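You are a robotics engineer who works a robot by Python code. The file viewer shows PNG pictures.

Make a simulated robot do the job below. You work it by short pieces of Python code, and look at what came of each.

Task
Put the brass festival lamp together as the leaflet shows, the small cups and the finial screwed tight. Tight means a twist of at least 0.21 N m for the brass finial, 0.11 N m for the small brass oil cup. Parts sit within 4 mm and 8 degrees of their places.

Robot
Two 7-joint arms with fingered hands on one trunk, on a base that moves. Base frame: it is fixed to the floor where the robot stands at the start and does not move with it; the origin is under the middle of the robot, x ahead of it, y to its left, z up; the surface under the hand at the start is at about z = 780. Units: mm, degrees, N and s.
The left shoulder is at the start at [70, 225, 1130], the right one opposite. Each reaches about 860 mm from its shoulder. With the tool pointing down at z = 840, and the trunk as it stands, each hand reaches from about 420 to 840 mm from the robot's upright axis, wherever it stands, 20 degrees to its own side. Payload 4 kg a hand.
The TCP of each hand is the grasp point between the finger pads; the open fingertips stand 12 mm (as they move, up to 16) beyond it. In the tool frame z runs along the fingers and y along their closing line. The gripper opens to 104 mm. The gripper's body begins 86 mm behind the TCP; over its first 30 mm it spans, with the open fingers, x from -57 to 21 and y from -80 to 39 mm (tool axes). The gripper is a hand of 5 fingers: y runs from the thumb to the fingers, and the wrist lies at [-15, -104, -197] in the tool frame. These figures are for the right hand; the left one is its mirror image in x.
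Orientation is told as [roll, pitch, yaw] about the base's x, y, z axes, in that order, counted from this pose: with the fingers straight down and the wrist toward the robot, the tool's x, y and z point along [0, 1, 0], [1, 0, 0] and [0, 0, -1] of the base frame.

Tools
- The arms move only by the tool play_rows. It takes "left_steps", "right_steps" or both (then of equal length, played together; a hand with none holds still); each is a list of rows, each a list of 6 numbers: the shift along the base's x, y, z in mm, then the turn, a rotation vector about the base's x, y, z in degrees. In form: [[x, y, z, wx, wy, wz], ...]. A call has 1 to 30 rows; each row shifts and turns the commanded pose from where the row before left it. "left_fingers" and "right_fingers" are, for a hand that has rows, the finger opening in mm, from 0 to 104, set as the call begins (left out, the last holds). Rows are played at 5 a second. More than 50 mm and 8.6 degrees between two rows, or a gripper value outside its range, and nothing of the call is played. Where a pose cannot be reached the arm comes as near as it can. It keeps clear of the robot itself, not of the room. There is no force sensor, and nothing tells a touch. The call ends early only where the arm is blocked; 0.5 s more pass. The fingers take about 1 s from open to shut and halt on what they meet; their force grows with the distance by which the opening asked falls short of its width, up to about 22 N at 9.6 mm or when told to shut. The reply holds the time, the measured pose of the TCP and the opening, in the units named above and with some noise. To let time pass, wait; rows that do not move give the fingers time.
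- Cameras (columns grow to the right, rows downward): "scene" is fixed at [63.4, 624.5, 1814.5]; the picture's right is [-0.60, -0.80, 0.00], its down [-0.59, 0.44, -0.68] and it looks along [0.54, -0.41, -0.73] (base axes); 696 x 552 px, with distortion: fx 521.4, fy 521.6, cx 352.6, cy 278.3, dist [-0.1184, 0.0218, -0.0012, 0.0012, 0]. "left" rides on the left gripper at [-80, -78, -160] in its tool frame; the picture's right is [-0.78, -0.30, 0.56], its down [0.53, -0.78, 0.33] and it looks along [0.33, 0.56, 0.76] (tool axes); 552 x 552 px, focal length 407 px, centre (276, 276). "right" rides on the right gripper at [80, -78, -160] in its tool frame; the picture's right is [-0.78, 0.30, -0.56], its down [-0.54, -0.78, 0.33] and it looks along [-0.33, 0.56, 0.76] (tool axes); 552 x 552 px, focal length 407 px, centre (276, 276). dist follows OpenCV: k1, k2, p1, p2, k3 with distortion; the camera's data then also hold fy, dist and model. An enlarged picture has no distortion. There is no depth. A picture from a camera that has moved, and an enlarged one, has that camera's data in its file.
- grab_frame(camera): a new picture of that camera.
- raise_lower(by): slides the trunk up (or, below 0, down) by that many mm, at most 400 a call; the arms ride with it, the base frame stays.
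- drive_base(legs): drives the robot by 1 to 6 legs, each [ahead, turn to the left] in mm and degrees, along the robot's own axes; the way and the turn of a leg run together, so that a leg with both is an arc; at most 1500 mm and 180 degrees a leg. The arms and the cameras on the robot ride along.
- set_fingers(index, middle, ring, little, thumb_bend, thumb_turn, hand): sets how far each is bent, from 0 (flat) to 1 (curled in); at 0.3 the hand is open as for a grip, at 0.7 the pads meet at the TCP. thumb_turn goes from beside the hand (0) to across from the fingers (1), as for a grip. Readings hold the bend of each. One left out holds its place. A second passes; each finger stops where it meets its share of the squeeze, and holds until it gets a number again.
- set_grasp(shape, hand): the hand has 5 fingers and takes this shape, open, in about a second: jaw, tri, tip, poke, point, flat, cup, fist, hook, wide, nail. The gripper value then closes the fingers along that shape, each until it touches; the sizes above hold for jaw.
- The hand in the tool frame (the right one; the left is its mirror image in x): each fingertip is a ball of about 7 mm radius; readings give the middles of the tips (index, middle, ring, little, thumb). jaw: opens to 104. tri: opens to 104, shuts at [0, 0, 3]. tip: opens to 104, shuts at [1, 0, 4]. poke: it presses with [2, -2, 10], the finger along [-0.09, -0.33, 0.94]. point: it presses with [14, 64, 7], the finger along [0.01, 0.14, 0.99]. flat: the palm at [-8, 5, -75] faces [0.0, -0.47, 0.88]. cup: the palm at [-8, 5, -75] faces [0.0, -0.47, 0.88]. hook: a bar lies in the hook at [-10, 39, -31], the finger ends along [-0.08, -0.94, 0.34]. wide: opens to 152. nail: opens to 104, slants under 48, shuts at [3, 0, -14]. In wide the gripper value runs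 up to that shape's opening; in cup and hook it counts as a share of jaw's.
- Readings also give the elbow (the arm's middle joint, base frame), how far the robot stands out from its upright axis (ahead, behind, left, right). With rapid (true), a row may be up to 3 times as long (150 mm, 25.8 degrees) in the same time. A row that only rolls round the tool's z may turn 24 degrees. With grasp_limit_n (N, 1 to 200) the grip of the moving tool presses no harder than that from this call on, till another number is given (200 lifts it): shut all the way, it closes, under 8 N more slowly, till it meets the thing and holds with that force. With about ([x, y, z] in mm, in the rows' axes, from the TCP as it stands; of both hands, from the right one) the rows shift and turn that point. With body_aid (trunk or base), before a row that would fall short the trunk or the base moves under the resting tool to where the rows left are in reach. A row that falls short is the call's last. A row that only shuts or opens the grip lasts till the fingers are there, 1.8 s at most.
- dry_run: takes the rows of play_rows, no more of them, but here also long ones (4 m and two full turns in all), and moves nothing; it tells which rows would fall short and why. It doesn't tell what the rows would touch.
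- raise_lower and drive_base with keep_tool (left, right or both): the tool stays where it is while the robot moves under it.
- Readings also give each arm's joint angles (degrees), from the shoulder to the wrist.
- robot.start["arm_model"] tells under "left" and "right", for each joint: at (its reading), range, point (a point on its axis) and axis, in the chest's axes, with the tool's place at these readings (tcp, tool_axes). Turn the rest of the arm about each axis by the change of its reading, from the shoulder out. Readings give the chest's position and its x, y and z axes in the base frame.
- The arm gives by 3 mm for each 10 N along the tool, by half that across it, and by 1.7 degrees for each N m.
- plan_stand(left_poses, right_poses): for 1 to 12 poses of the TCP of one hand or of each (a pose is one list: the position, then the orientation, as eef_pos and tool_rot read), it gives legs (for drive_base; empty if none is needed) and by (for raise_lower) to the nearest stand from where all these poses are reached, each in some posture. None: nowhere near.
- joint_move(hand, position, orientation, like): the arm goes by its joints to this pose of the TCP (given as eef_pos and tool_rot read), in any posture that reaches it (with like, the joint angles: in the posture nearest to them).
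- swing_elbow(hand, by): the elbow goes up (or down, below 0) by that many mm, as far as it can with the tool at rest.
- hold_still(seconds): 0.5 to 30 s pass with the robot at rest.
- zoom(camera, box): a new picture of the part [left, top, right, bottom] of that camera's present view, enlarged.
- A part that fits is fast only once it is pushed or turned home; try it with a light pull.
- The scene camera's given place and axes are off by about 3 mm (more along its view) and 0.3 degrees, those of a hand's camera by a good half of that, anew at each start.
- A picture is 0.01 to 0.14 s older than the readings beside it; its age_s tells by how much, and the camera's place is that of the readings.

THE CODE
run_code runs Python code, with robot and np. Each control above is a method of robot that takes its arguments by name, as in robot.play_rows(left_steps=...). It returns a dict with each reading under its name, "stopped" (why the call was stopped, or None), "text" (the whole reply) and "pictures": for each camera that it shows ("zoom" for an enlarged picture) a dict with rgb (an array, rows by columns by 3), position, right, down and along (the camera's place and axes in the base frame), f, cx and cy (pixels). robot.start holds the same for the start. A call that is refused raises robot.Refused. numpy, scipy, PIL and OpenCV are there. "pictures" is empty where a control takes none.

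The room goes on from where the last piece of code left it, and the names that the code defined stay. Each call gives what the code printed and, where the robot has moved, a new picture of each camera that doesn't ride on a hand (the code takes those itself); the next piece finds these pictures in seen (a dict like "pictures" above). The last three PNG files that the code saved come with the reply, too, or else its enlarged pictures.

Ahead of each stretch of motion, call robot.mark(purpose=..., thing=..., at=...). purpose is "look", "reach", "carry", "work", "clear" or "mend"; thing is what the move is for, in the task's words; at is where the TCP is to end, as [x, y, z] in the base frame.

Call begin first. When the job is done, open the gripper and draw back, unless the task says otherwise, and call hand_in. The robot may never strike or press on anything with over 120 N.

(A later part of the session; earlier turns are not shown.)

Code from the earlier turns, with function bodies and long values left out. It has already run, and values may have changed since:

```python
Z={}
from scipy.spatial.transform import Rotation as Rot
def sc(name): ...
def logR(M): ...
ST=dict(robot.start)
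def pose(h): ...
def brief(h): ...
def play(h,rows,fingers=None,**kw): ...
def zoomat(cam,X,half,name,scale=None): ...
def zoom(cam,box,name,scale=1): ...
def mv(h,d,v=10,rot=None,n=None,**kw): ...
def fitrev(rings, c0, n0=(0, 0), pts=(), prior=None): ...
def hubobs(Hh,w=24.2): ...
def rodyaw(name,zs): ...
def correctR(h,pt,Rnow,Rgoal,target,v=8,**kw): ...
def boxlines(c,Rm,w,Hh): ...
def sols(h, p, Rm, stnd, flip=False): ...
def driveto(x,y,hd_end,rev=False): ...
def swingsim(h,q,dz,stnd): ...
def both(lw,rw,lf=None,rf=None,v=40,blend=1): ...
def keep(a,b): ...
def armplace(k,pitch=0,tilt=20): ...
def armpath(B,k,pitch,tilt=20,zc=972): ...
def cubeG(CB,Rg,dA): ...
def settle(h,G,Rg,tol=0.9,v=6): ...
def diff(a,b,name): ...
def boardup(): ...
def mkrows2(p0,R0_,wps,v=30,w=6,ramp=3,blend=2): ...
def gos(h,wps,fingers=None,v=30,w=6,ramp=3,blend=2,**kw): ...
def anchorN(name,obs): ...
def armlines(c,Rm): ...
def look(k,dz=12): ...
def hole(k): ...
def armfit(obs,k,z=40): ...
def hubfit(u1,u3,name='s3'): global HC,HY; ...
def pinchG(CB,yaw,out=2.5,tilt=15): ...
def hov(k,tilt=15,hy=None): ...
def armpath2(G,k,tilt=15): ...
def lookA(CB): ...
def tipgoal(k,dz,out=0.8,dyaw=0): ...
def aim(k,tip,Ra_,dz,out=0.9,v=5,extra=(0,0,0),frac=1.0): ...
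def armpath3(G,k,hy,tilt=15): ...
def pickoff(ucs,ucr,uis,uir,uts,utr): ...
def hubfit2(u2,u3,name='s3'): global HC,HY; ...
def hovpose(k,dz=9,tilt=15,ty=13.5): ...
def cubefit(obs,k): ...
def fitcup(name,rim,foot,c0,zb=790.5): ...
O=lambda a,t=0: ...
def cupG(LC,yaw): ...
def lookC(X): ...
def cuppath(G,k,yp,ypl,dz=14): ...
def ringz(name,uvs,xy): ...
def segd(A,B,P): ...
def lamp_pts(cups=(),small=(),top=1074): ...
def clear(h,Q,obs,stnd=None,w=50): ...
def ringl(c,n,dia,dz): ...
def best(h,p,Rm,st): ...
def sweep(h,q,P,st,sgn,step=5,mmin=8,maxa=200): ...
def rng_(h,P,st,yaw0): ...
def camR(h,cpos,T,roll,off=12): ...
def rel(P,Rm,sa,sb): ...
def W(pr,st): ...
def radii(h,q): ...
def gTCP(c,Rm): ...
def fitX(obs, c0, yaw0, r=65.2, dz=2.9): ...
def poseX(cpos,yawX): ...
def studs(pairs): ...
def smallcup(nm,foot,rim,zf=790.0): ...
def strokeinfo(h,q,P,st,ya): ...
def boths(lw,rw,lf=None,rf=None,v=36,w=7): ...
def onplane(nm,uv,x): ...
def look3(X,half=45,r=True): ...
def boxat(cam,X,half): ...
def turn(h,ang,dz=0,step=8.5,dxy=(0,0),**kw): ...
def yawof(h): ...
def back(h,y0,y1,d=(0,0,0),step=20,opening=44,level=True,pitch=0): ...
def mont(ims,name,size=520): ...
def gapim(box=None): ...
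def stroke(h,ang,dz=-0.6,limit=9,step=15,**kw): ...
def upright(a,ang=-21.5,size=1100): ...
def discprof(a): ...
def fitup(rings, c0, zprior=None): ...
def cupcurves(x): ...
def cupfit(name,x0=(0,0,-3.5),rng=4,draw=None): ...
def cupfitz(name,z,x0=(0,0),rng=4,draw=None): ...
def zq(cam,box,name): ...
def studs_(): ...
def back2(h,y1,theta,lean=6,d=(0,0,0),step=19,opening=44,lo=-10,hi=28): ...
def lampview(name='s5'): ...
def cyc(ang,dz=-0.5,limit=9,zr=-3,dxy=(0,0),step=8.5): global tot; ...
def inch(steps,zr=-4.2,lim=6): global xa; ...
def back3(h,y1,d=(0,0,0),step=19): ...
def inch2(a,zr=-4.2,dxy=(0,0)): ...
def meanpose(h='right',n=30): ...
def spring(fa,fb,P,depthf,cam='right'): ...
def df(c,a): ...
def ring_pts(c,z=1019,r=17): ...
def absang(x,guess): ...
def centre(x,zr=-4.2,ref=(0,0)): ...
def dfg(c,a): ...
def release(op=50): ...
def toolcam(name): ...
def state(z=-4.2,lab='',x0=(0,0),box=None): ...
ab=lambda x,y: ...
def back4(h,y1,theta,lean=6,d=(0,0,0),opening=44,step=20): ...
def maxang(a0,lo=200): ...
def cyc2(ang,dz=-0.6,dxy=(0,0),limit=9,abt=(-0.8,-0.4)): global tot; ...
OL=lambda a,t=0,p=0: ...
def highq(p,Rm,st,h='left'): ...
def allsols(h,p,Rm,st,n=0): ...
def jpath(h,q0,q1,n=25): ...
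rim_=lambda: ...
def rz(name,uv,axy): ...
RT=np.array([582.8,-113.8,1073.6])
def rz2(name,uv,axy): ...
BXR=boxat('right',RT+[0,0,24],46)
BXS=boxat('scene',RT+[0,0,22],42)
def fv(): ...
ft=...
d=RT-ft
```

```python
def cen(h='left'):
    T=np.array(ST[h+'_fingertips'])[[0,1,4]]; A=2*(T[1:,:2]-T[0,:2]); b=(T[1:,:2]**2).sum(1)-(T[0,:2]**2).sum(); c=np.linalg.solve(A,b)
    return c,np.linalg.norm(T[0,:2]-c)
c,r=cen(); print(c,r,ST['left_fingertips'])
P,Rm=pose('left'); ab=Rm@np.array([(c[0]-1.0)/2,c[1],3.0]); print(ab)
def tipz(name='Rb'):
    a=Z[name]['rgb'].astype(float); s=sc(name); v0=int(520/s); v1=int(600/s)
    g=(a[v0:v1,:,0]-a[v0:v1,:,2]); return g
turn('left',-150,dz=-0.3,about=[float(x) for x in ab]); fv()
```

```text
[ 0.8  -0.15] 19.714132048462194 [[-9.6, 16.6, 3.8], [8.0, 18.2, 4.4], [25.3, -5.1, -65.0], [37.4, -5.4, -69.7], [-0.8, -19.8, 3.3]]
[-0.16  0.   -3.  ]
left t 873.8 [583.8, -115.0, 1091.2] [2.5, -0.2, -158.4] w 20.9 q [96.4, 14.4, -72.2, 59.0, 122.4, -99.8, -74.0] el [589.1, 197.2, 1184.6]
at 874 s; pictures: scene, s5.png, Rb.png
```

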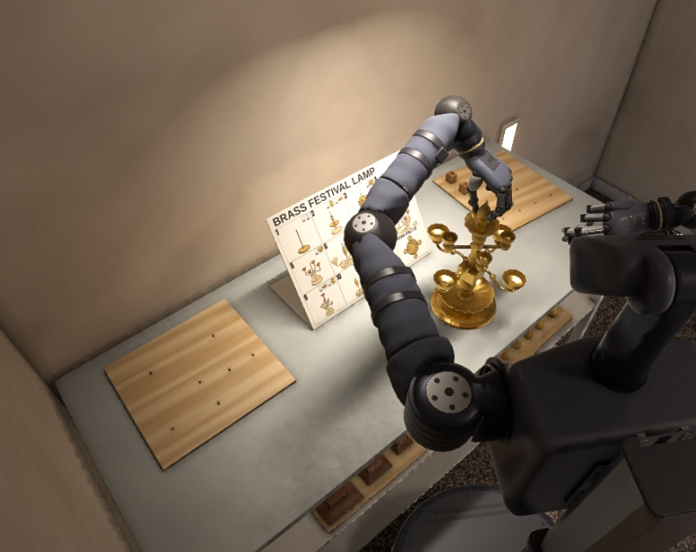

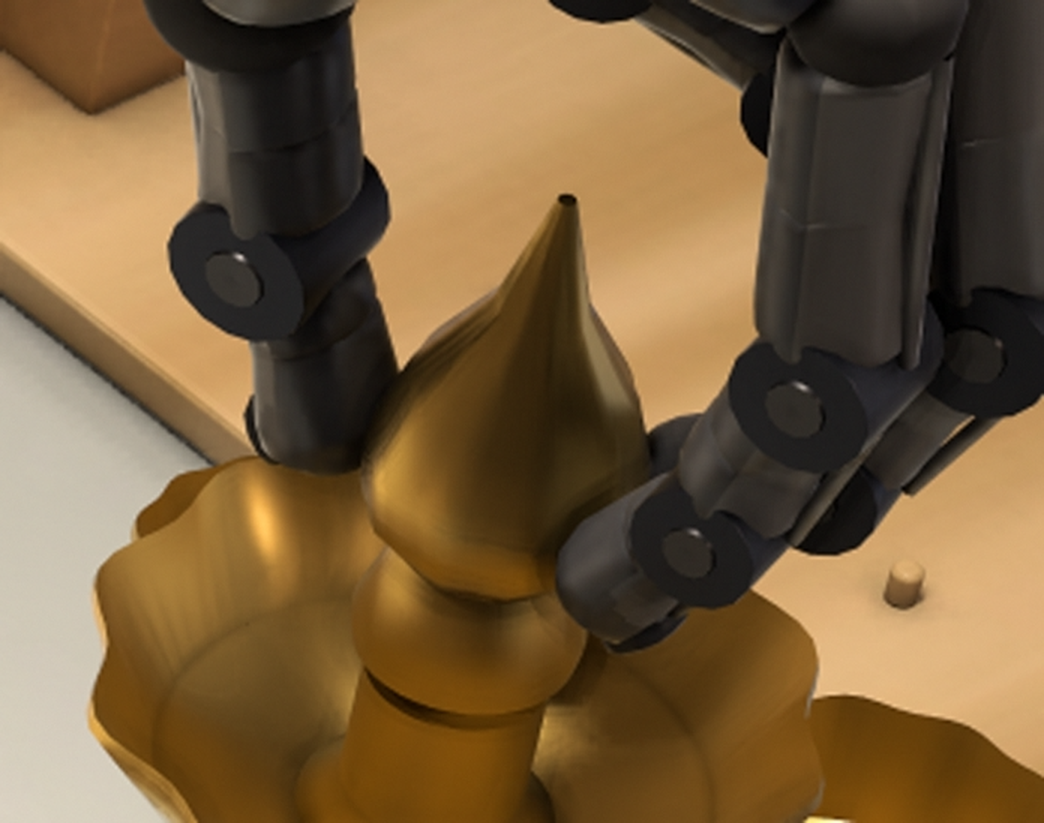

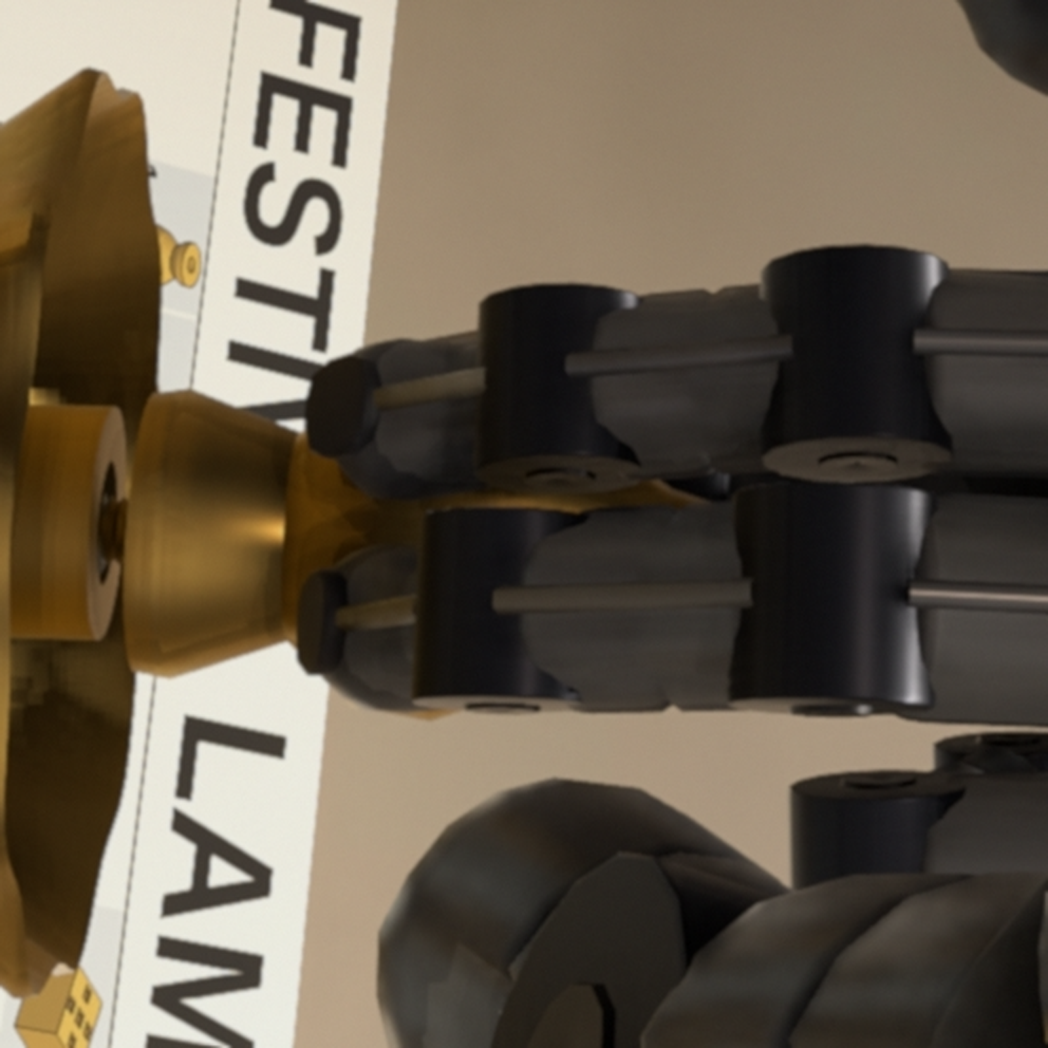

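```python
def backL(y1,target=None,d=(0,0,0),opening=44,step=19,go=True):
    h='left'
    if go: play(h,[[0]*6],fingers=opening)
    P,Rm=pose(h); y0=yawof(h); n=int(np.ceil(abs(y1-y0)/step))+1; wts=np.ones(n); wts[0]=wts[-1]=0.5; wts/=wts.sum(); s_=np.r_[0,np.cumsum(wts)]
    tl=logR(OL(y0).T@Rm)
    if np.degrees(np.linalg.norm(tl))<0.7: tl=tl*0
    Rs=[OL(y0+(y1-y0)*f)@Rot.from_rotvec(tl*(1-f)).as_matrix() for f in s_]
    dd=np.array(d,float) if target is None else np.array(target)-P
    rows=[[float(x) for x in np.r_[dd*wts[i],np.degrees(logR(Rs[i+1]@Rs[i].T))]] for i in range(n)]
    t=robot.dry_run(left_steps=rows)['text'].split('\n')[0]
    if 'every row' not in t or not go: print(y1,t); return None
    print('released at',P,ST['left_tool_rot']); r=play(h,rows,rapid=True); brief(h); return r
for y1 in (10,20,30,45): backL(y1,go=False)
backL(20,target=[583.3,-114.0,1091.5])
fv(); zoomat('left',[582.8,-113.8,1090],45,'Lb',1.6)
```

```text
10 every row is in reach
20 every row is in reach
30 every row is in reach
45 every row is in reach
released at [ 583.4 -113.2 1090.9] [2.1, 0.1, -158.1]
left t 878.7 [584.0, -114.4, 1091.4] [-0.2, 0.1, 20.2] w 42.6 q [120.6, 5.5, -103.8, 83.2, 90.3, -104.3, 120.6] el [530.0, 171.4, 1307.6]
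at 879 s; pictures: scene, s5.png, Rb.png, Lb.png
```

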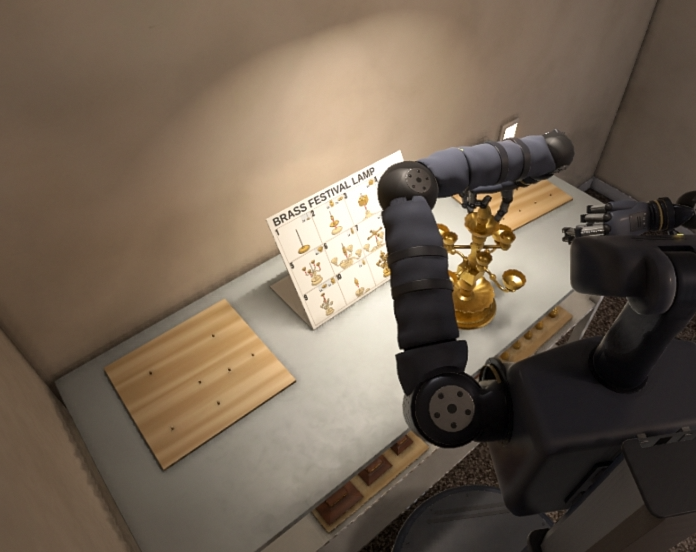

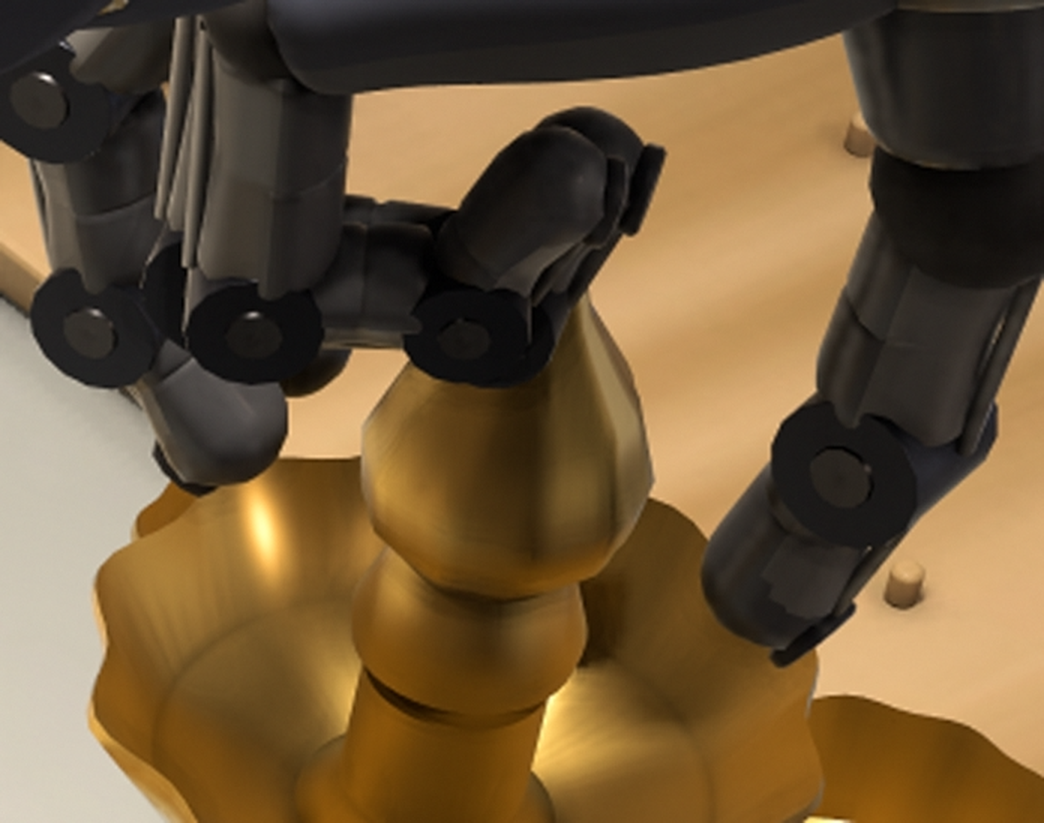

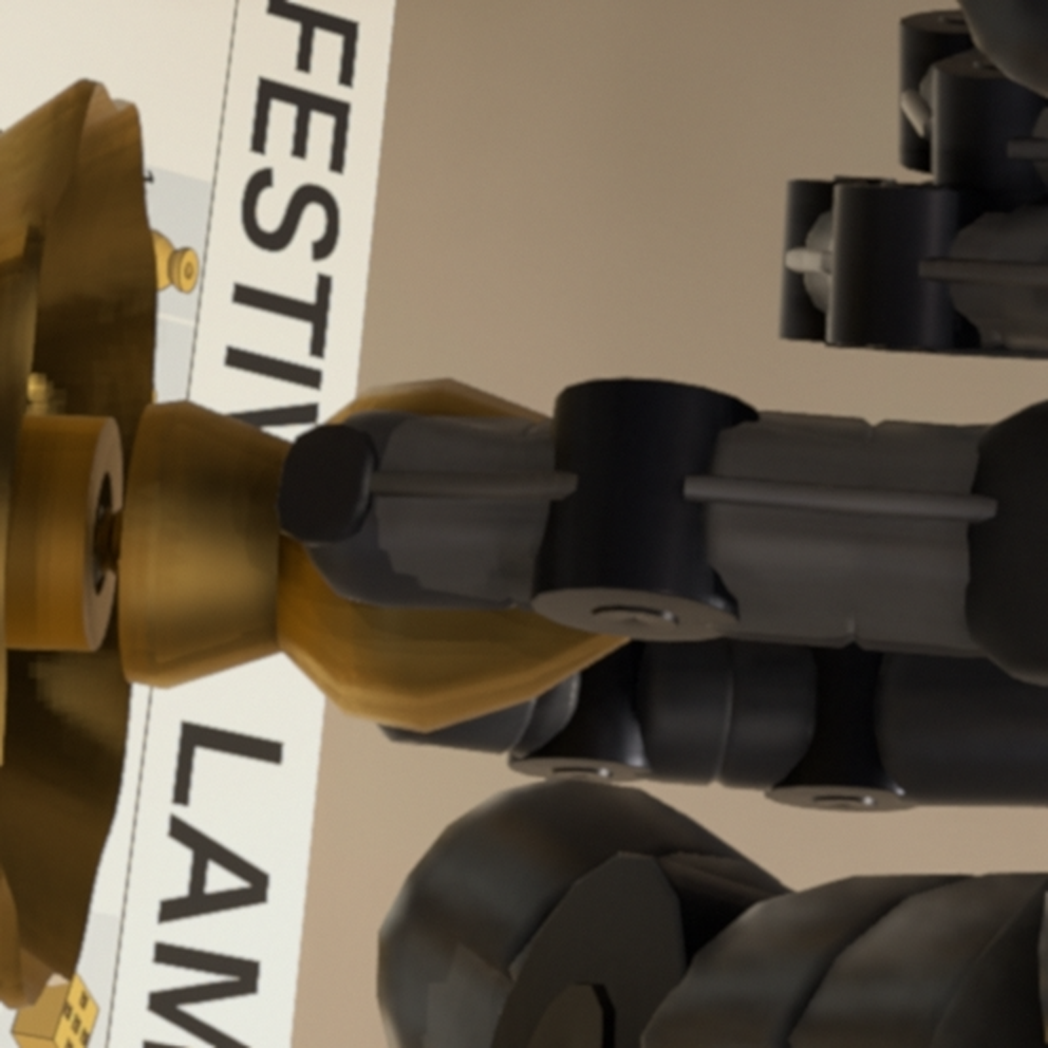

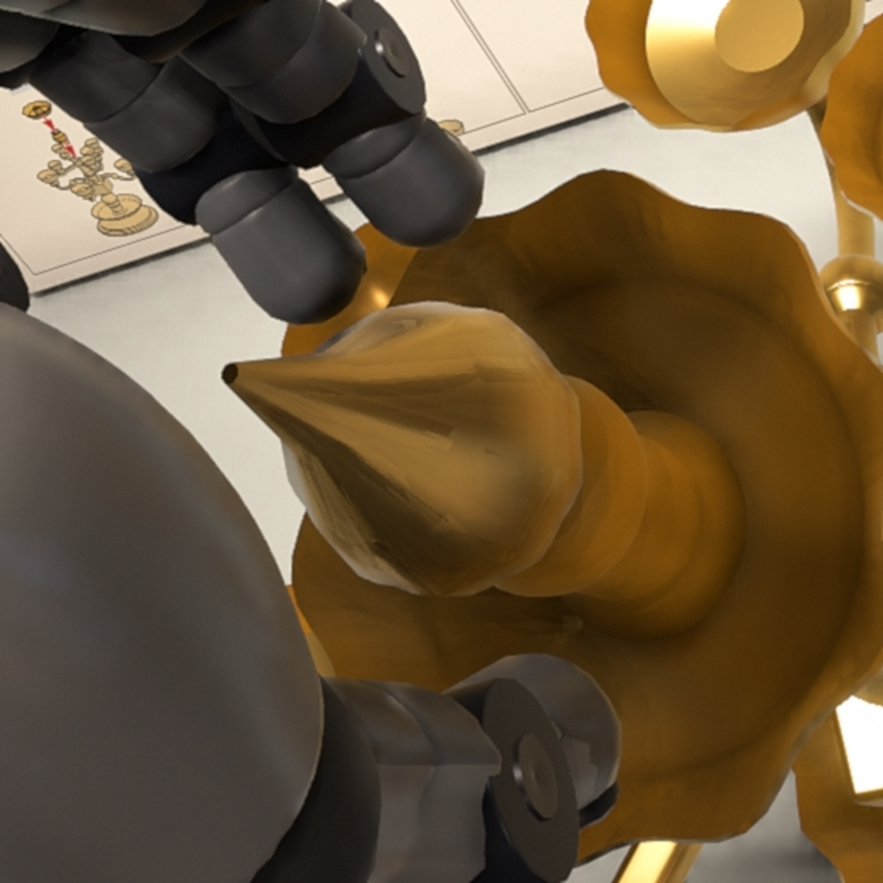

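```python
BXG=boxat('right',[582.8,-113.8,1066],17)
def gapv(name='g'): zoom('right',BXG,name,1.3)
TOT=150
def strokeL(ang=-180,limit=9,dz=-0.5,step=8.5):
    global TOT
    play('left',[[0]*6],fingers=0,grasp_limit_n=limit); w0=ST['left_width']; c,r=cen(); print('grip w',w0,'centre',c.round(1),'r',round(r,1),ST['left_eef_pos'])
    if not 19<w0<30: print('odd width'); return None
    P,Rm=pose('left'); ab=Rm@np.array([c[0]*0.5,c[1]*0.7,3.0]); y0=yawof('left')
    r=turn('left',ang,dz=dz,step=step,about=[float(x) for x in ab])
    if r is not None: TOT-=ang
    c,r_=cen(); print('TOT',TOT,'centre',c.round(1),round(r_,1),ST['left_fingertips']); return r
gapv('g0'); strokeL(-180); gapv('g1'); zoom('scene',BXS,'s5',1.3)
```

```text
grip w 21.5 centre [-1.1  0.1] r 19.8 [584.1, -114.5, 1090.9]
left t 885.1 [583.8, -114.5, 1089.9] [0.2, -0.1, -159.7] w 19.5 q [98.2, 12.4, -75.7, 54.8, 125.0, -101.6, -76.3] el [585.8, 186.4, 1194.2]
TOT 330 centre [-1.   0.1] 19.3 [[-7.9, 18.2, 4.0], [8.9, 16.7, 4.0], [25.3, -2.9, -65.6], [36.4, -5.3, -69.6], [-0.2, -19.2, 3.6]]
at 885 s; pictures: scene, g0.png, g1.png, s5.png
```

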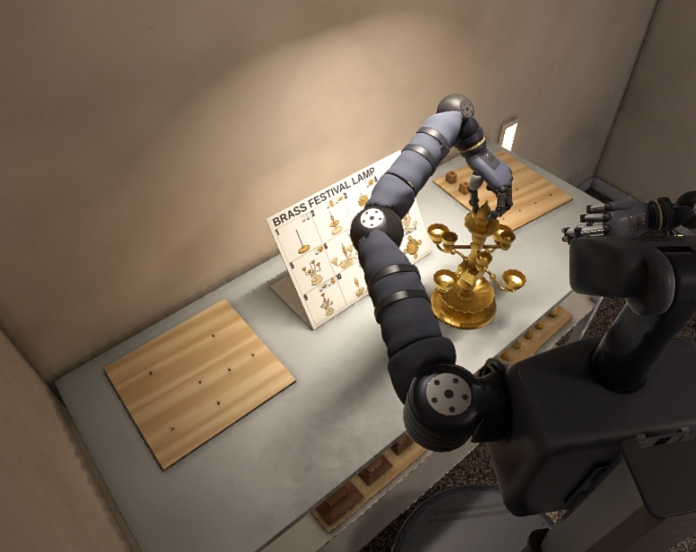

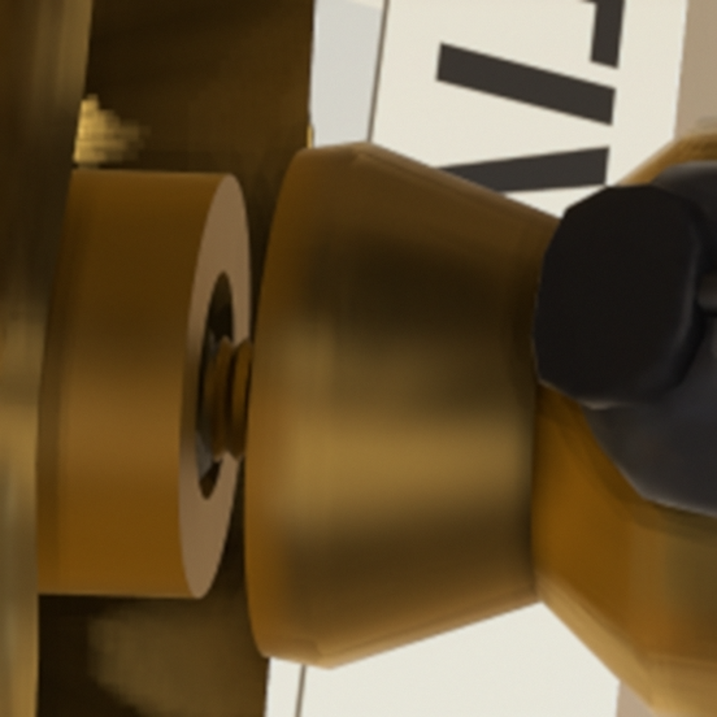

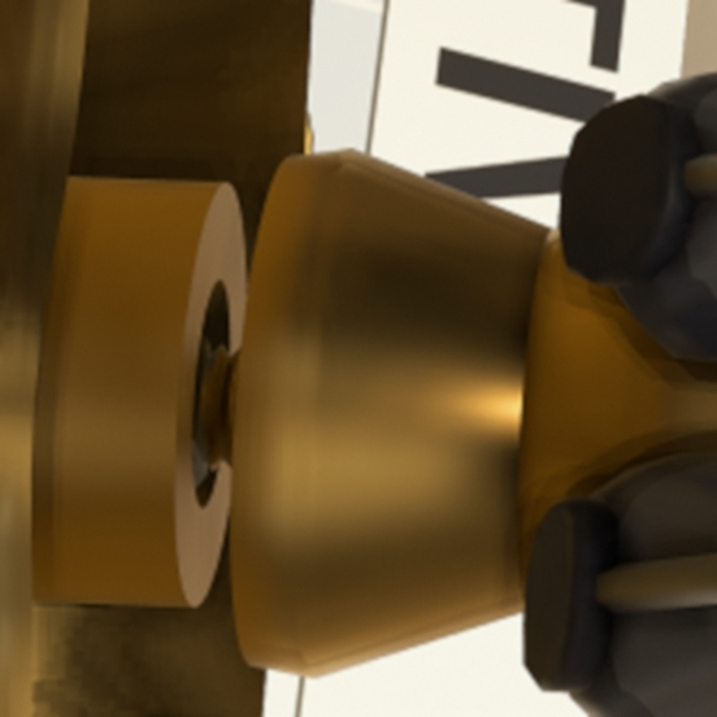

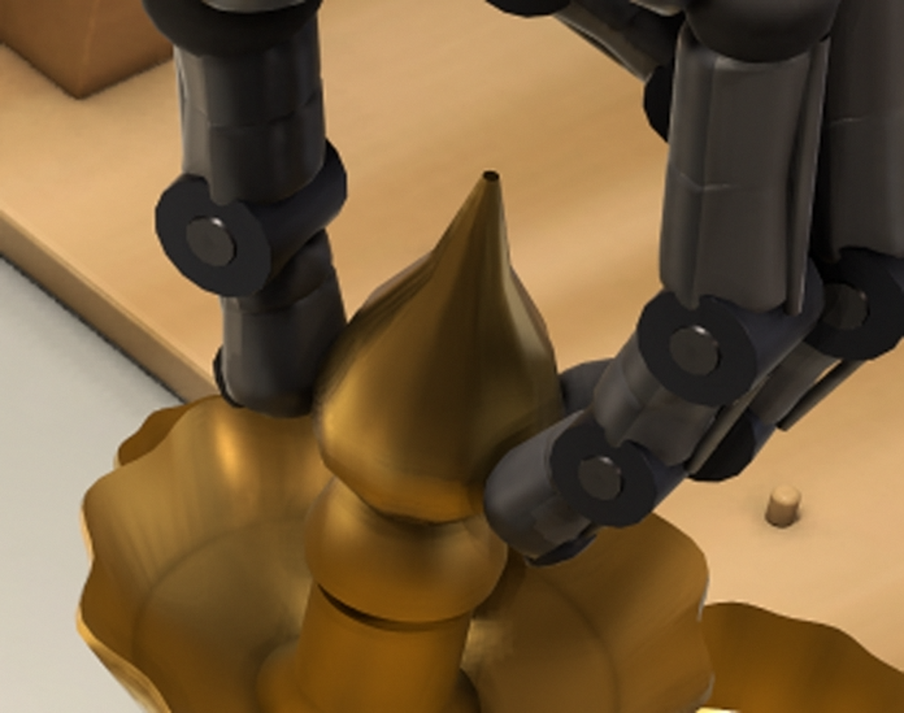

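```python
def cycL(name,dz0=0.0,ang=-180,y1=20,limit=9):
    P,_=pose('left')
    r=backL(y1,d=(0,0,dz0))
    if r is None or r.get('stopped'): return False
    r=strokeL(ang,limit=limit,dz=ang/360.)
    gapv(name); return r is not None and not r.get('stopped')
ok=cycL('g1',dz0=1.0)
if ok: ok=cycL('g2')
zoom('scene',BXS,'s5',1.3)
```

```text
released at [ 583.4 -115.6 1089.1] [0.0, 0.3, -159.7]
left t 889.5 [582.3, -116.1, 1092.5] [0.0, 0.3, 19.9] w 44.4 q [121.4, 5.1, -104.6, 82.7, 91.3, -103.5, 120.1] el [531.3, 170.9, 1312.1]
grip w 25.0 centre [1.2 1.2] r 20.4 [583.2, -115.5, 1091.4]
left t 896.0 [583.7, -115.0, 1092.1] [0.1, -0.1, -160.2] w 23.4 q [97.8, 12.2, -74.6, 54.5, 124.3, -102.6, -76.4] el [585.4, 184.8, 1190.3]
TOT 510 centre [1.4 1.1] 20.4 [[-9.5, 18.3, 4.2], [9.5, 19.8, 4.1], [25.2, -4.9, -65.6], [37.1, -6.0, -71.2], [-0.1, -19.2, 2.3]]
released at [ 583.7 -115.2 1091.9] [0.0, -0.1, -160.1]
left t 900.4 [584.3, -114.0, 1093.0] [-0.2, 0.2, 20.1] w 43.6 q [122.8, 5.1, -106.4, 82.9, 92.8, -102.2, 120.1] el [526.5, 172.3, 1319.3]
grip w 24.1 centre [-0.7 -0.7] r 20.2 [584.2, -114.3, 1093.0]
left t 907.1 [582.6, -115.4, 1091.6] [-0.1, 0.0, -160.0] w 22.6 q [98.8, 12.0, -76.7, 54.0, 126.0, -101.9, -76.7] el [583.4, 184.6, 1196.9]
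TOT 690 centre [ 0.4 -0.1] 20.1 [[-8.6, 17.8, 3.4], [10.0, 17.5, 4.0], [25.3, -4.3, -65.5], [37.1, -6.6, -69.4], [-0.1, -20.2, 3.1]]
at 907 s; pictures: scene, g1.png, g2.png, s5.png
```

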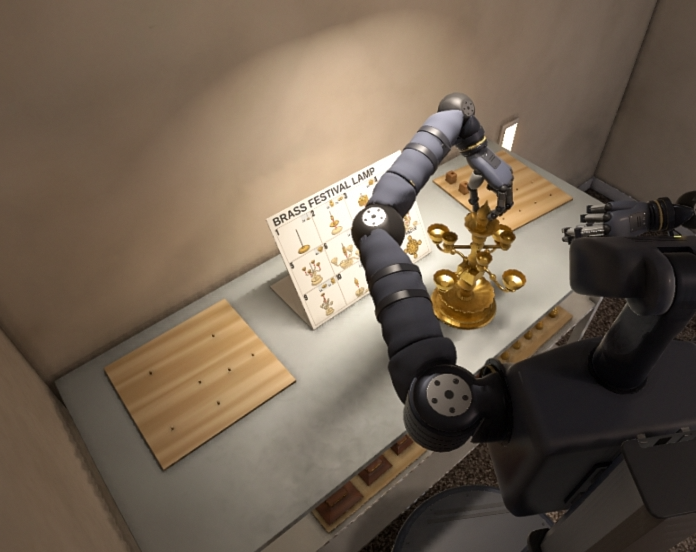

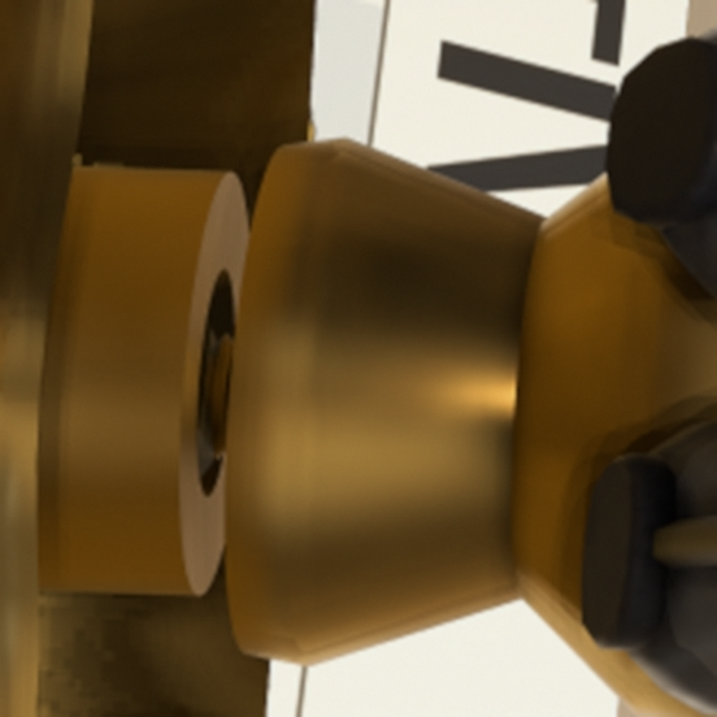

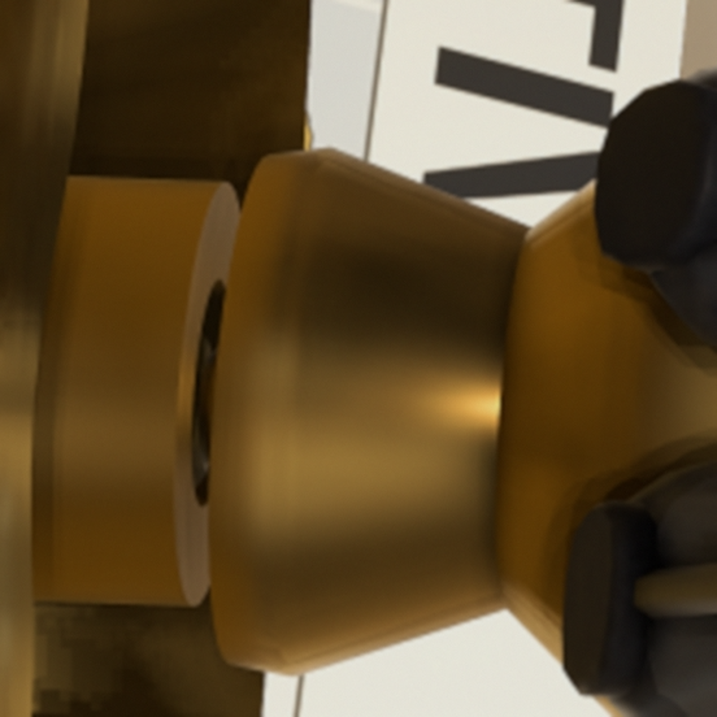

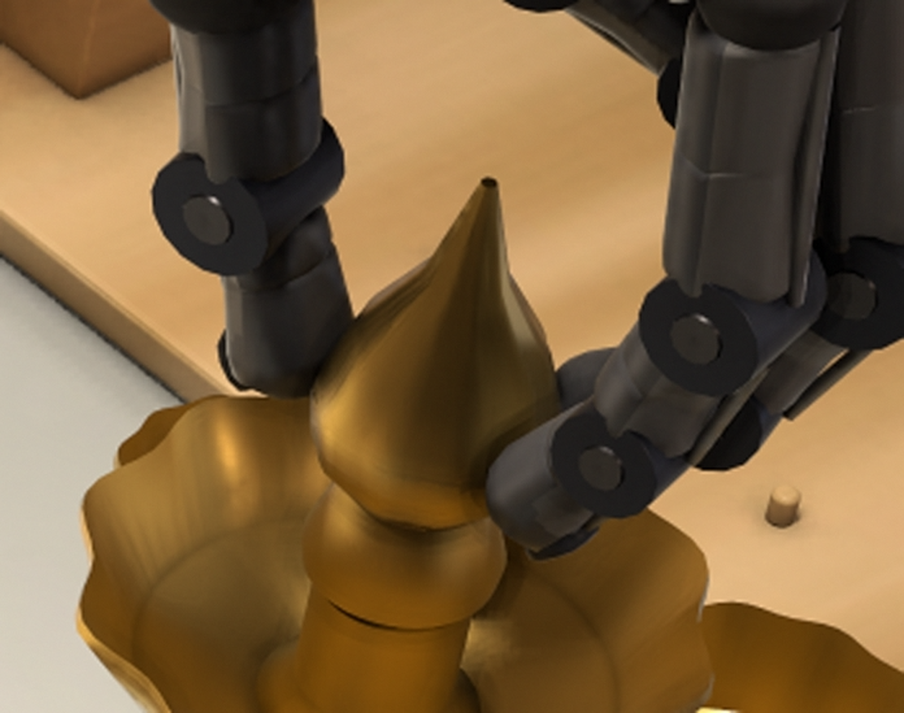

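```python
ok=cycL('g1',dz0=-0.7)
if ok: ok=cycL('g2',dz0=-0.3)
zoom('scene',BXS,'s5',1.3)
```

```text
released at [ 583.  -115.5 1091.4] [-0.2, 0.1, -160.0]
left t 911.3 [582.0, -115.0, 1090.4] [-0.3, -0.1, 20.2] w 43.2 q [123.6, 4.4, -107.8, 83.1, 93.6, -101.1, 120.7] el [523.1, 170.9, 1320.1]
grip w 21.7 centre [ 0.3 -0.1] r 20.0 [583.1, -114.6, 1089.6]
left t 918.1 [582.5, -114.0, 1089.8] [-0.1, 0.2, -160.0] w 19.5 q [98.6, 12.3, -76.6, 54.7, 125.7, -101.6, -76.5] el [585.0, 184.0, 1196.9]
TOT 870 centre [ 1.7 -0.4] 19.8 [[-10.1, 15.6, 3.7], [9.0, 18.1, 5.1], [24.5, -4.4, -65.4], [37.0, -5.0, -70.1], [-0.3, -20.1, 3.1]]
released at [ 582.4 -114.8 1090.4] [-0.1, 0.2, -160.0]
left t 922.3 [583.2, -114.8, 1091.7] [0.0, 0.3, 20.4] w 43.0 q [124.2, 4.2, -108.7, 82.6, 94.9, -100.3, 120.3] el [519.2, 167.1, 1322.5]
grip w 23.3 centre [-0.   0.1] r 20.4 [583.3, -114.5, 1091.2]
left t 928.9 [583.6, -113.3, 1090.1] [0.0, 0.2, -159.7] w 22.4 q [99.1, 12.6, -77.8, 54.8, 126.8, -100.9, -76.7] el [583.3, 190.1, 1199.7]
TOT 1050 centre [ 1.3 -0.2] 20.1 [[-9.3, 16.9, 3.2], [9.1, 18.3, 3.8], [25.1, -4.6, -65.9], [36.7, -3.7, -69.5], [0.4, -20.3, 2.5]]
at 929 s; pictures: scene, g1.png, g2.png, s5.png
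```

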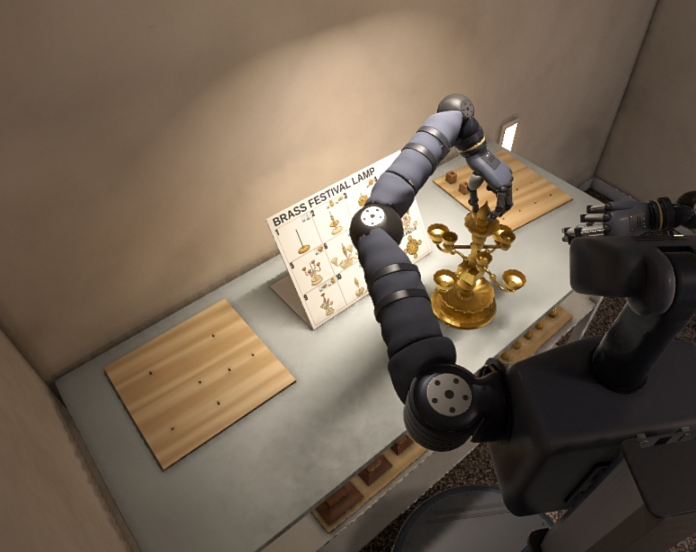

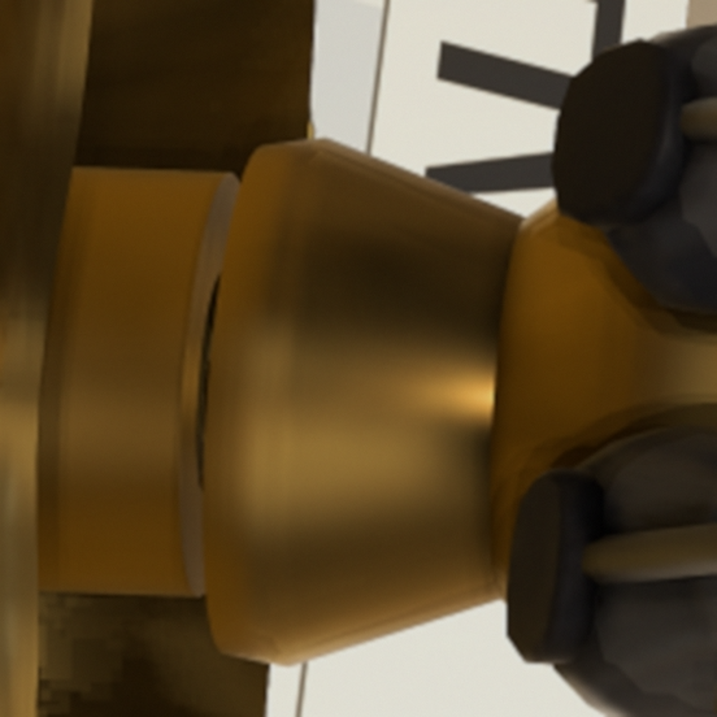

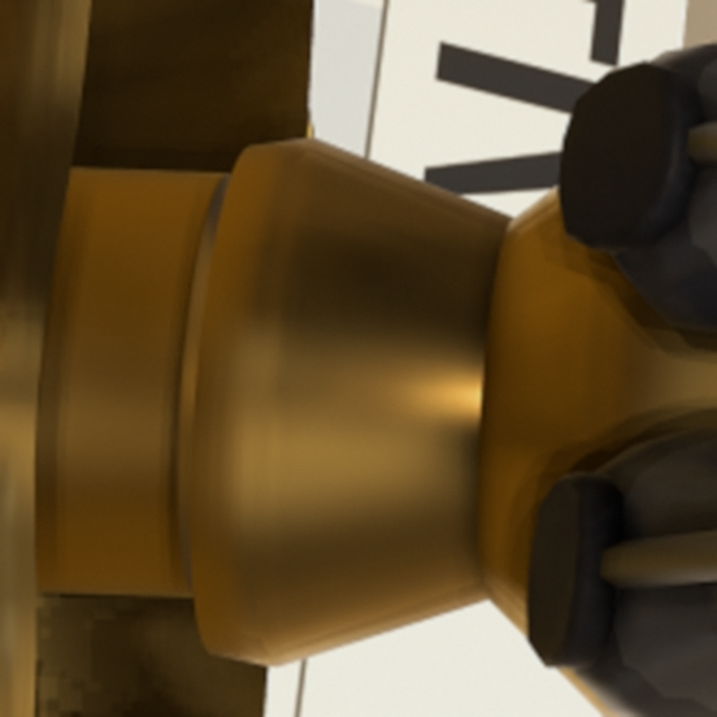

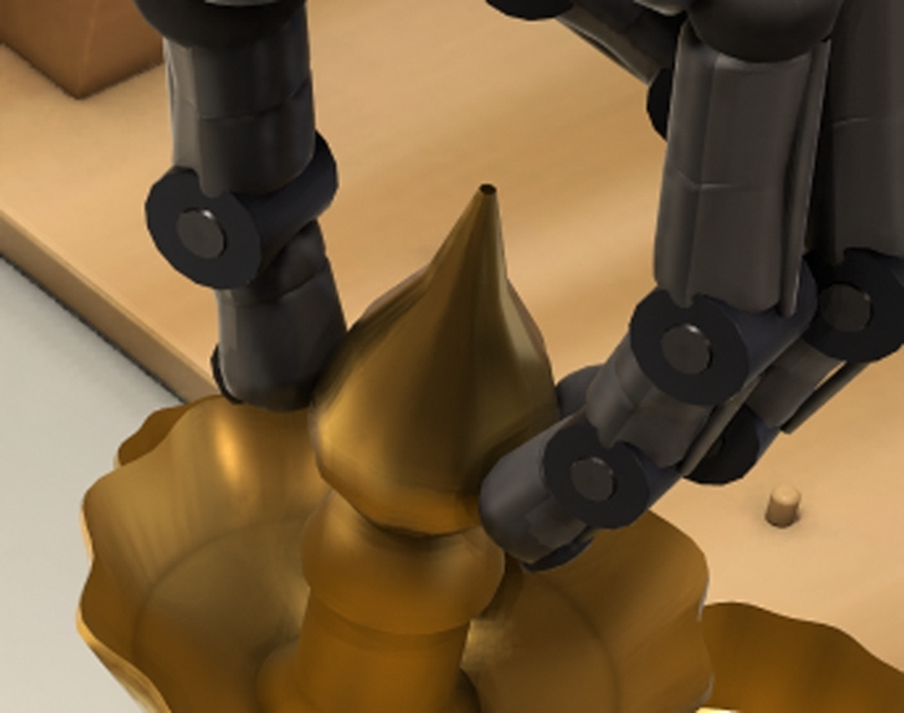

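```python
backL(20,d=(0,0,-0.3))
play('left',[[0]*6],fingers=0,grasp_limit_n=9); c,r=cen(); print(ST['left_width'],c,r)
BXL=boxat('left',[582.8,-113.8,1090],32)
la=zq('left',BXL,'La').copy()
P,Rm=pose('left'); AB=[float(x) for x in Rm@np.array([c[0]*0.5,c[1]*0.7,3.0])]
turn('left',-50,dz=-0.14,about=AB); TOT+=50
lb=zq('left',BXL,'Lb').copy(); print(cen(),ST['left_fingertips'])
mont([la,lb],'m',620); gapv('g1')
```

```text
released at [ 582.8 -114.2 1090.5] [0.0, 0.2, -159.7]
left t 933.3 [583.3, -113.6, 1091.3] [-0.2, 0.2, 19.9] w 44.0 q [125.6, 4.1, -110.3, 83.2, 96.0, -98.7, 120.2] el [518.2, 169.2, 1334.3]
23.0 [-0.74 -0.03] 19.772276743388055
left t 937.3 [583.0, -113.9, 1091.3] [0.0, 0.1, -30.4] w 21.0 q [123.2, 20.8, -104.4, 100.0, 83.7, -75.3, 80.5] el [561.0, 253.4, 1314.5]
(array([0.11, 0.52]), np.float64(19.849780390974033)) [[-9.3, 18.0, 4.0], [10.4, 17.5, 3.6], [24.9, -4.1, -65.1], [36.5, -5.4, -71.1], [-0.9, -19.3, 3.1]]
at 937 s; pictures: scene, m.png, g1.png
```

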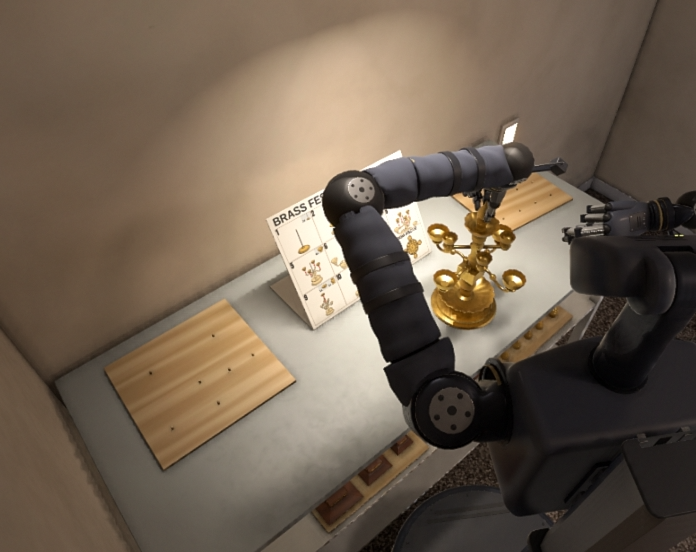

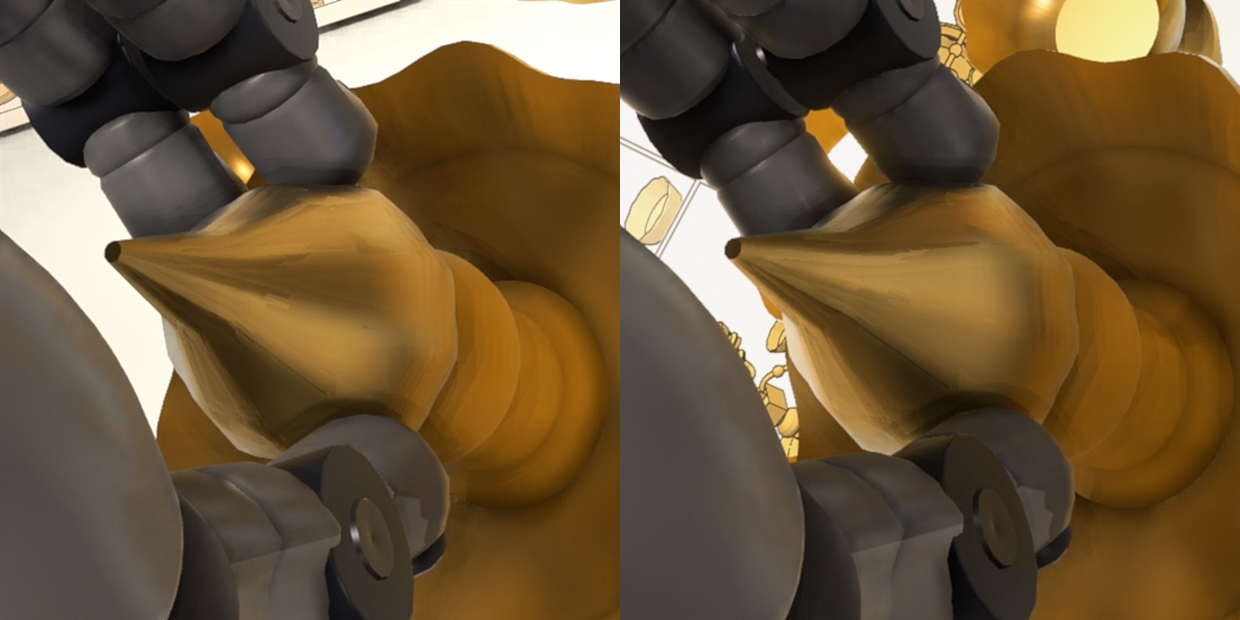

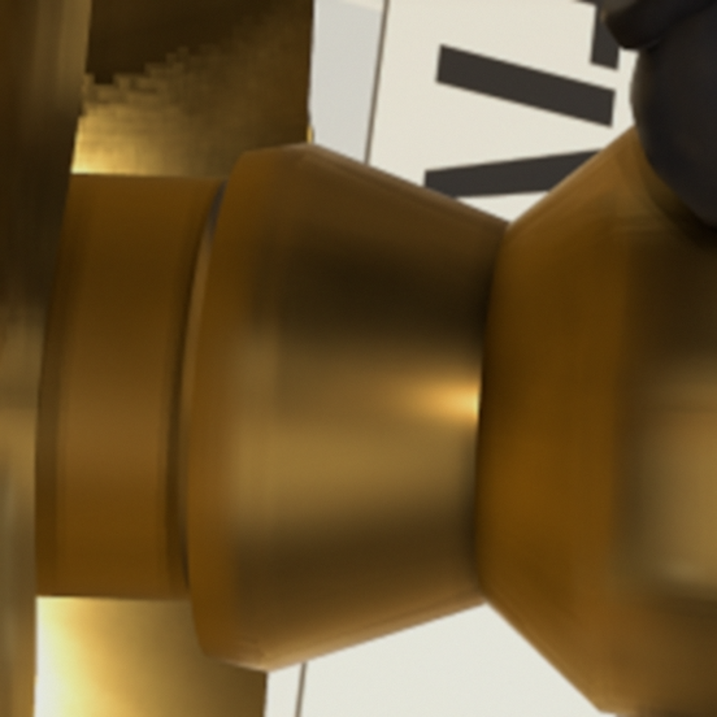

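```python
P,Rm=pose('left')
turn('left',-130,dz=-0.36); TOT+=130; gapv('g1'); print(TOT,cen(),ST['left_fingertips'])
backL(20,d=(0,0,-0.8))
play('left',[[0]*6],fingers=0,grasp_limit_n=9); c,r=cen(); print(ST['left_width'],c,r)
la=zq('left',BXL,'La').copy()
P,Rm=pose('left'); AB=[float(x) for x in Rm@np.array([c[0]*0.5,c[1]*0.7,3.0])]
turn('left',-140,dz=-0.39,about=AB); TOT+=140
lb=zq('left',BXL,'Lb').copy(); print(TOT,cen(),ST['left_fingertips'])
mont([la,lb],'m',620); gapv('g2')
```

```text
left t 940.9 [583.7, -114.2, 1090.8] [0.0, 0.0, -160.0] w 22.7 q [98.7, 12.4, -77.2, 54.5, 126.3, -101.3, -77.0] el [581.1, 186.2, 1195.9]
1230 (array([-0.05,  0.42]), np.float64(20.022450296742615)) [[-10.5, 17.5, 4.1], [10.4, 17.5, 3.6], [24.9, -4.1, -65.1], [36.5, -5.4, -71.1], [-0.3, -19.6, 2.0]]
released at [ 584.2 -112.3 1089.6] [-0.1, 0.1, -160.1]
left t 945.1 [584.2, -114.6, 1090.6] [-0.3, 0.1, 20.0] w 43.9 q [126.5, 3.9, -111.6, 83.4, 97.0, -97.5, 120.1] el [516.1, 172.2, 1335.1]
20.3 [ 0.41 -1.42] 19.791089045165663
left t 950.8 [582.7, -116.7, 1090.7] [0.0, 0.2, -120.3] w 20.1 q [102.8, 26.1, -84.2, 78.4, 120.7, -73.2, -36.2] el [600.4, 263.7, 1212.0]
1370 (array([-0.  , -1.86]), np.float64(19.33682887724127)) [[-9.1, 15.2, 4.4], [8.3, 15.6, 4.3], [25.1, -3.6, -66.2], [36.5, -6.4, -70.1], [-0.1, -21.2, 3.8]]
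at 951 s; pictures: scene, g1.png, m.png, g2.png
```

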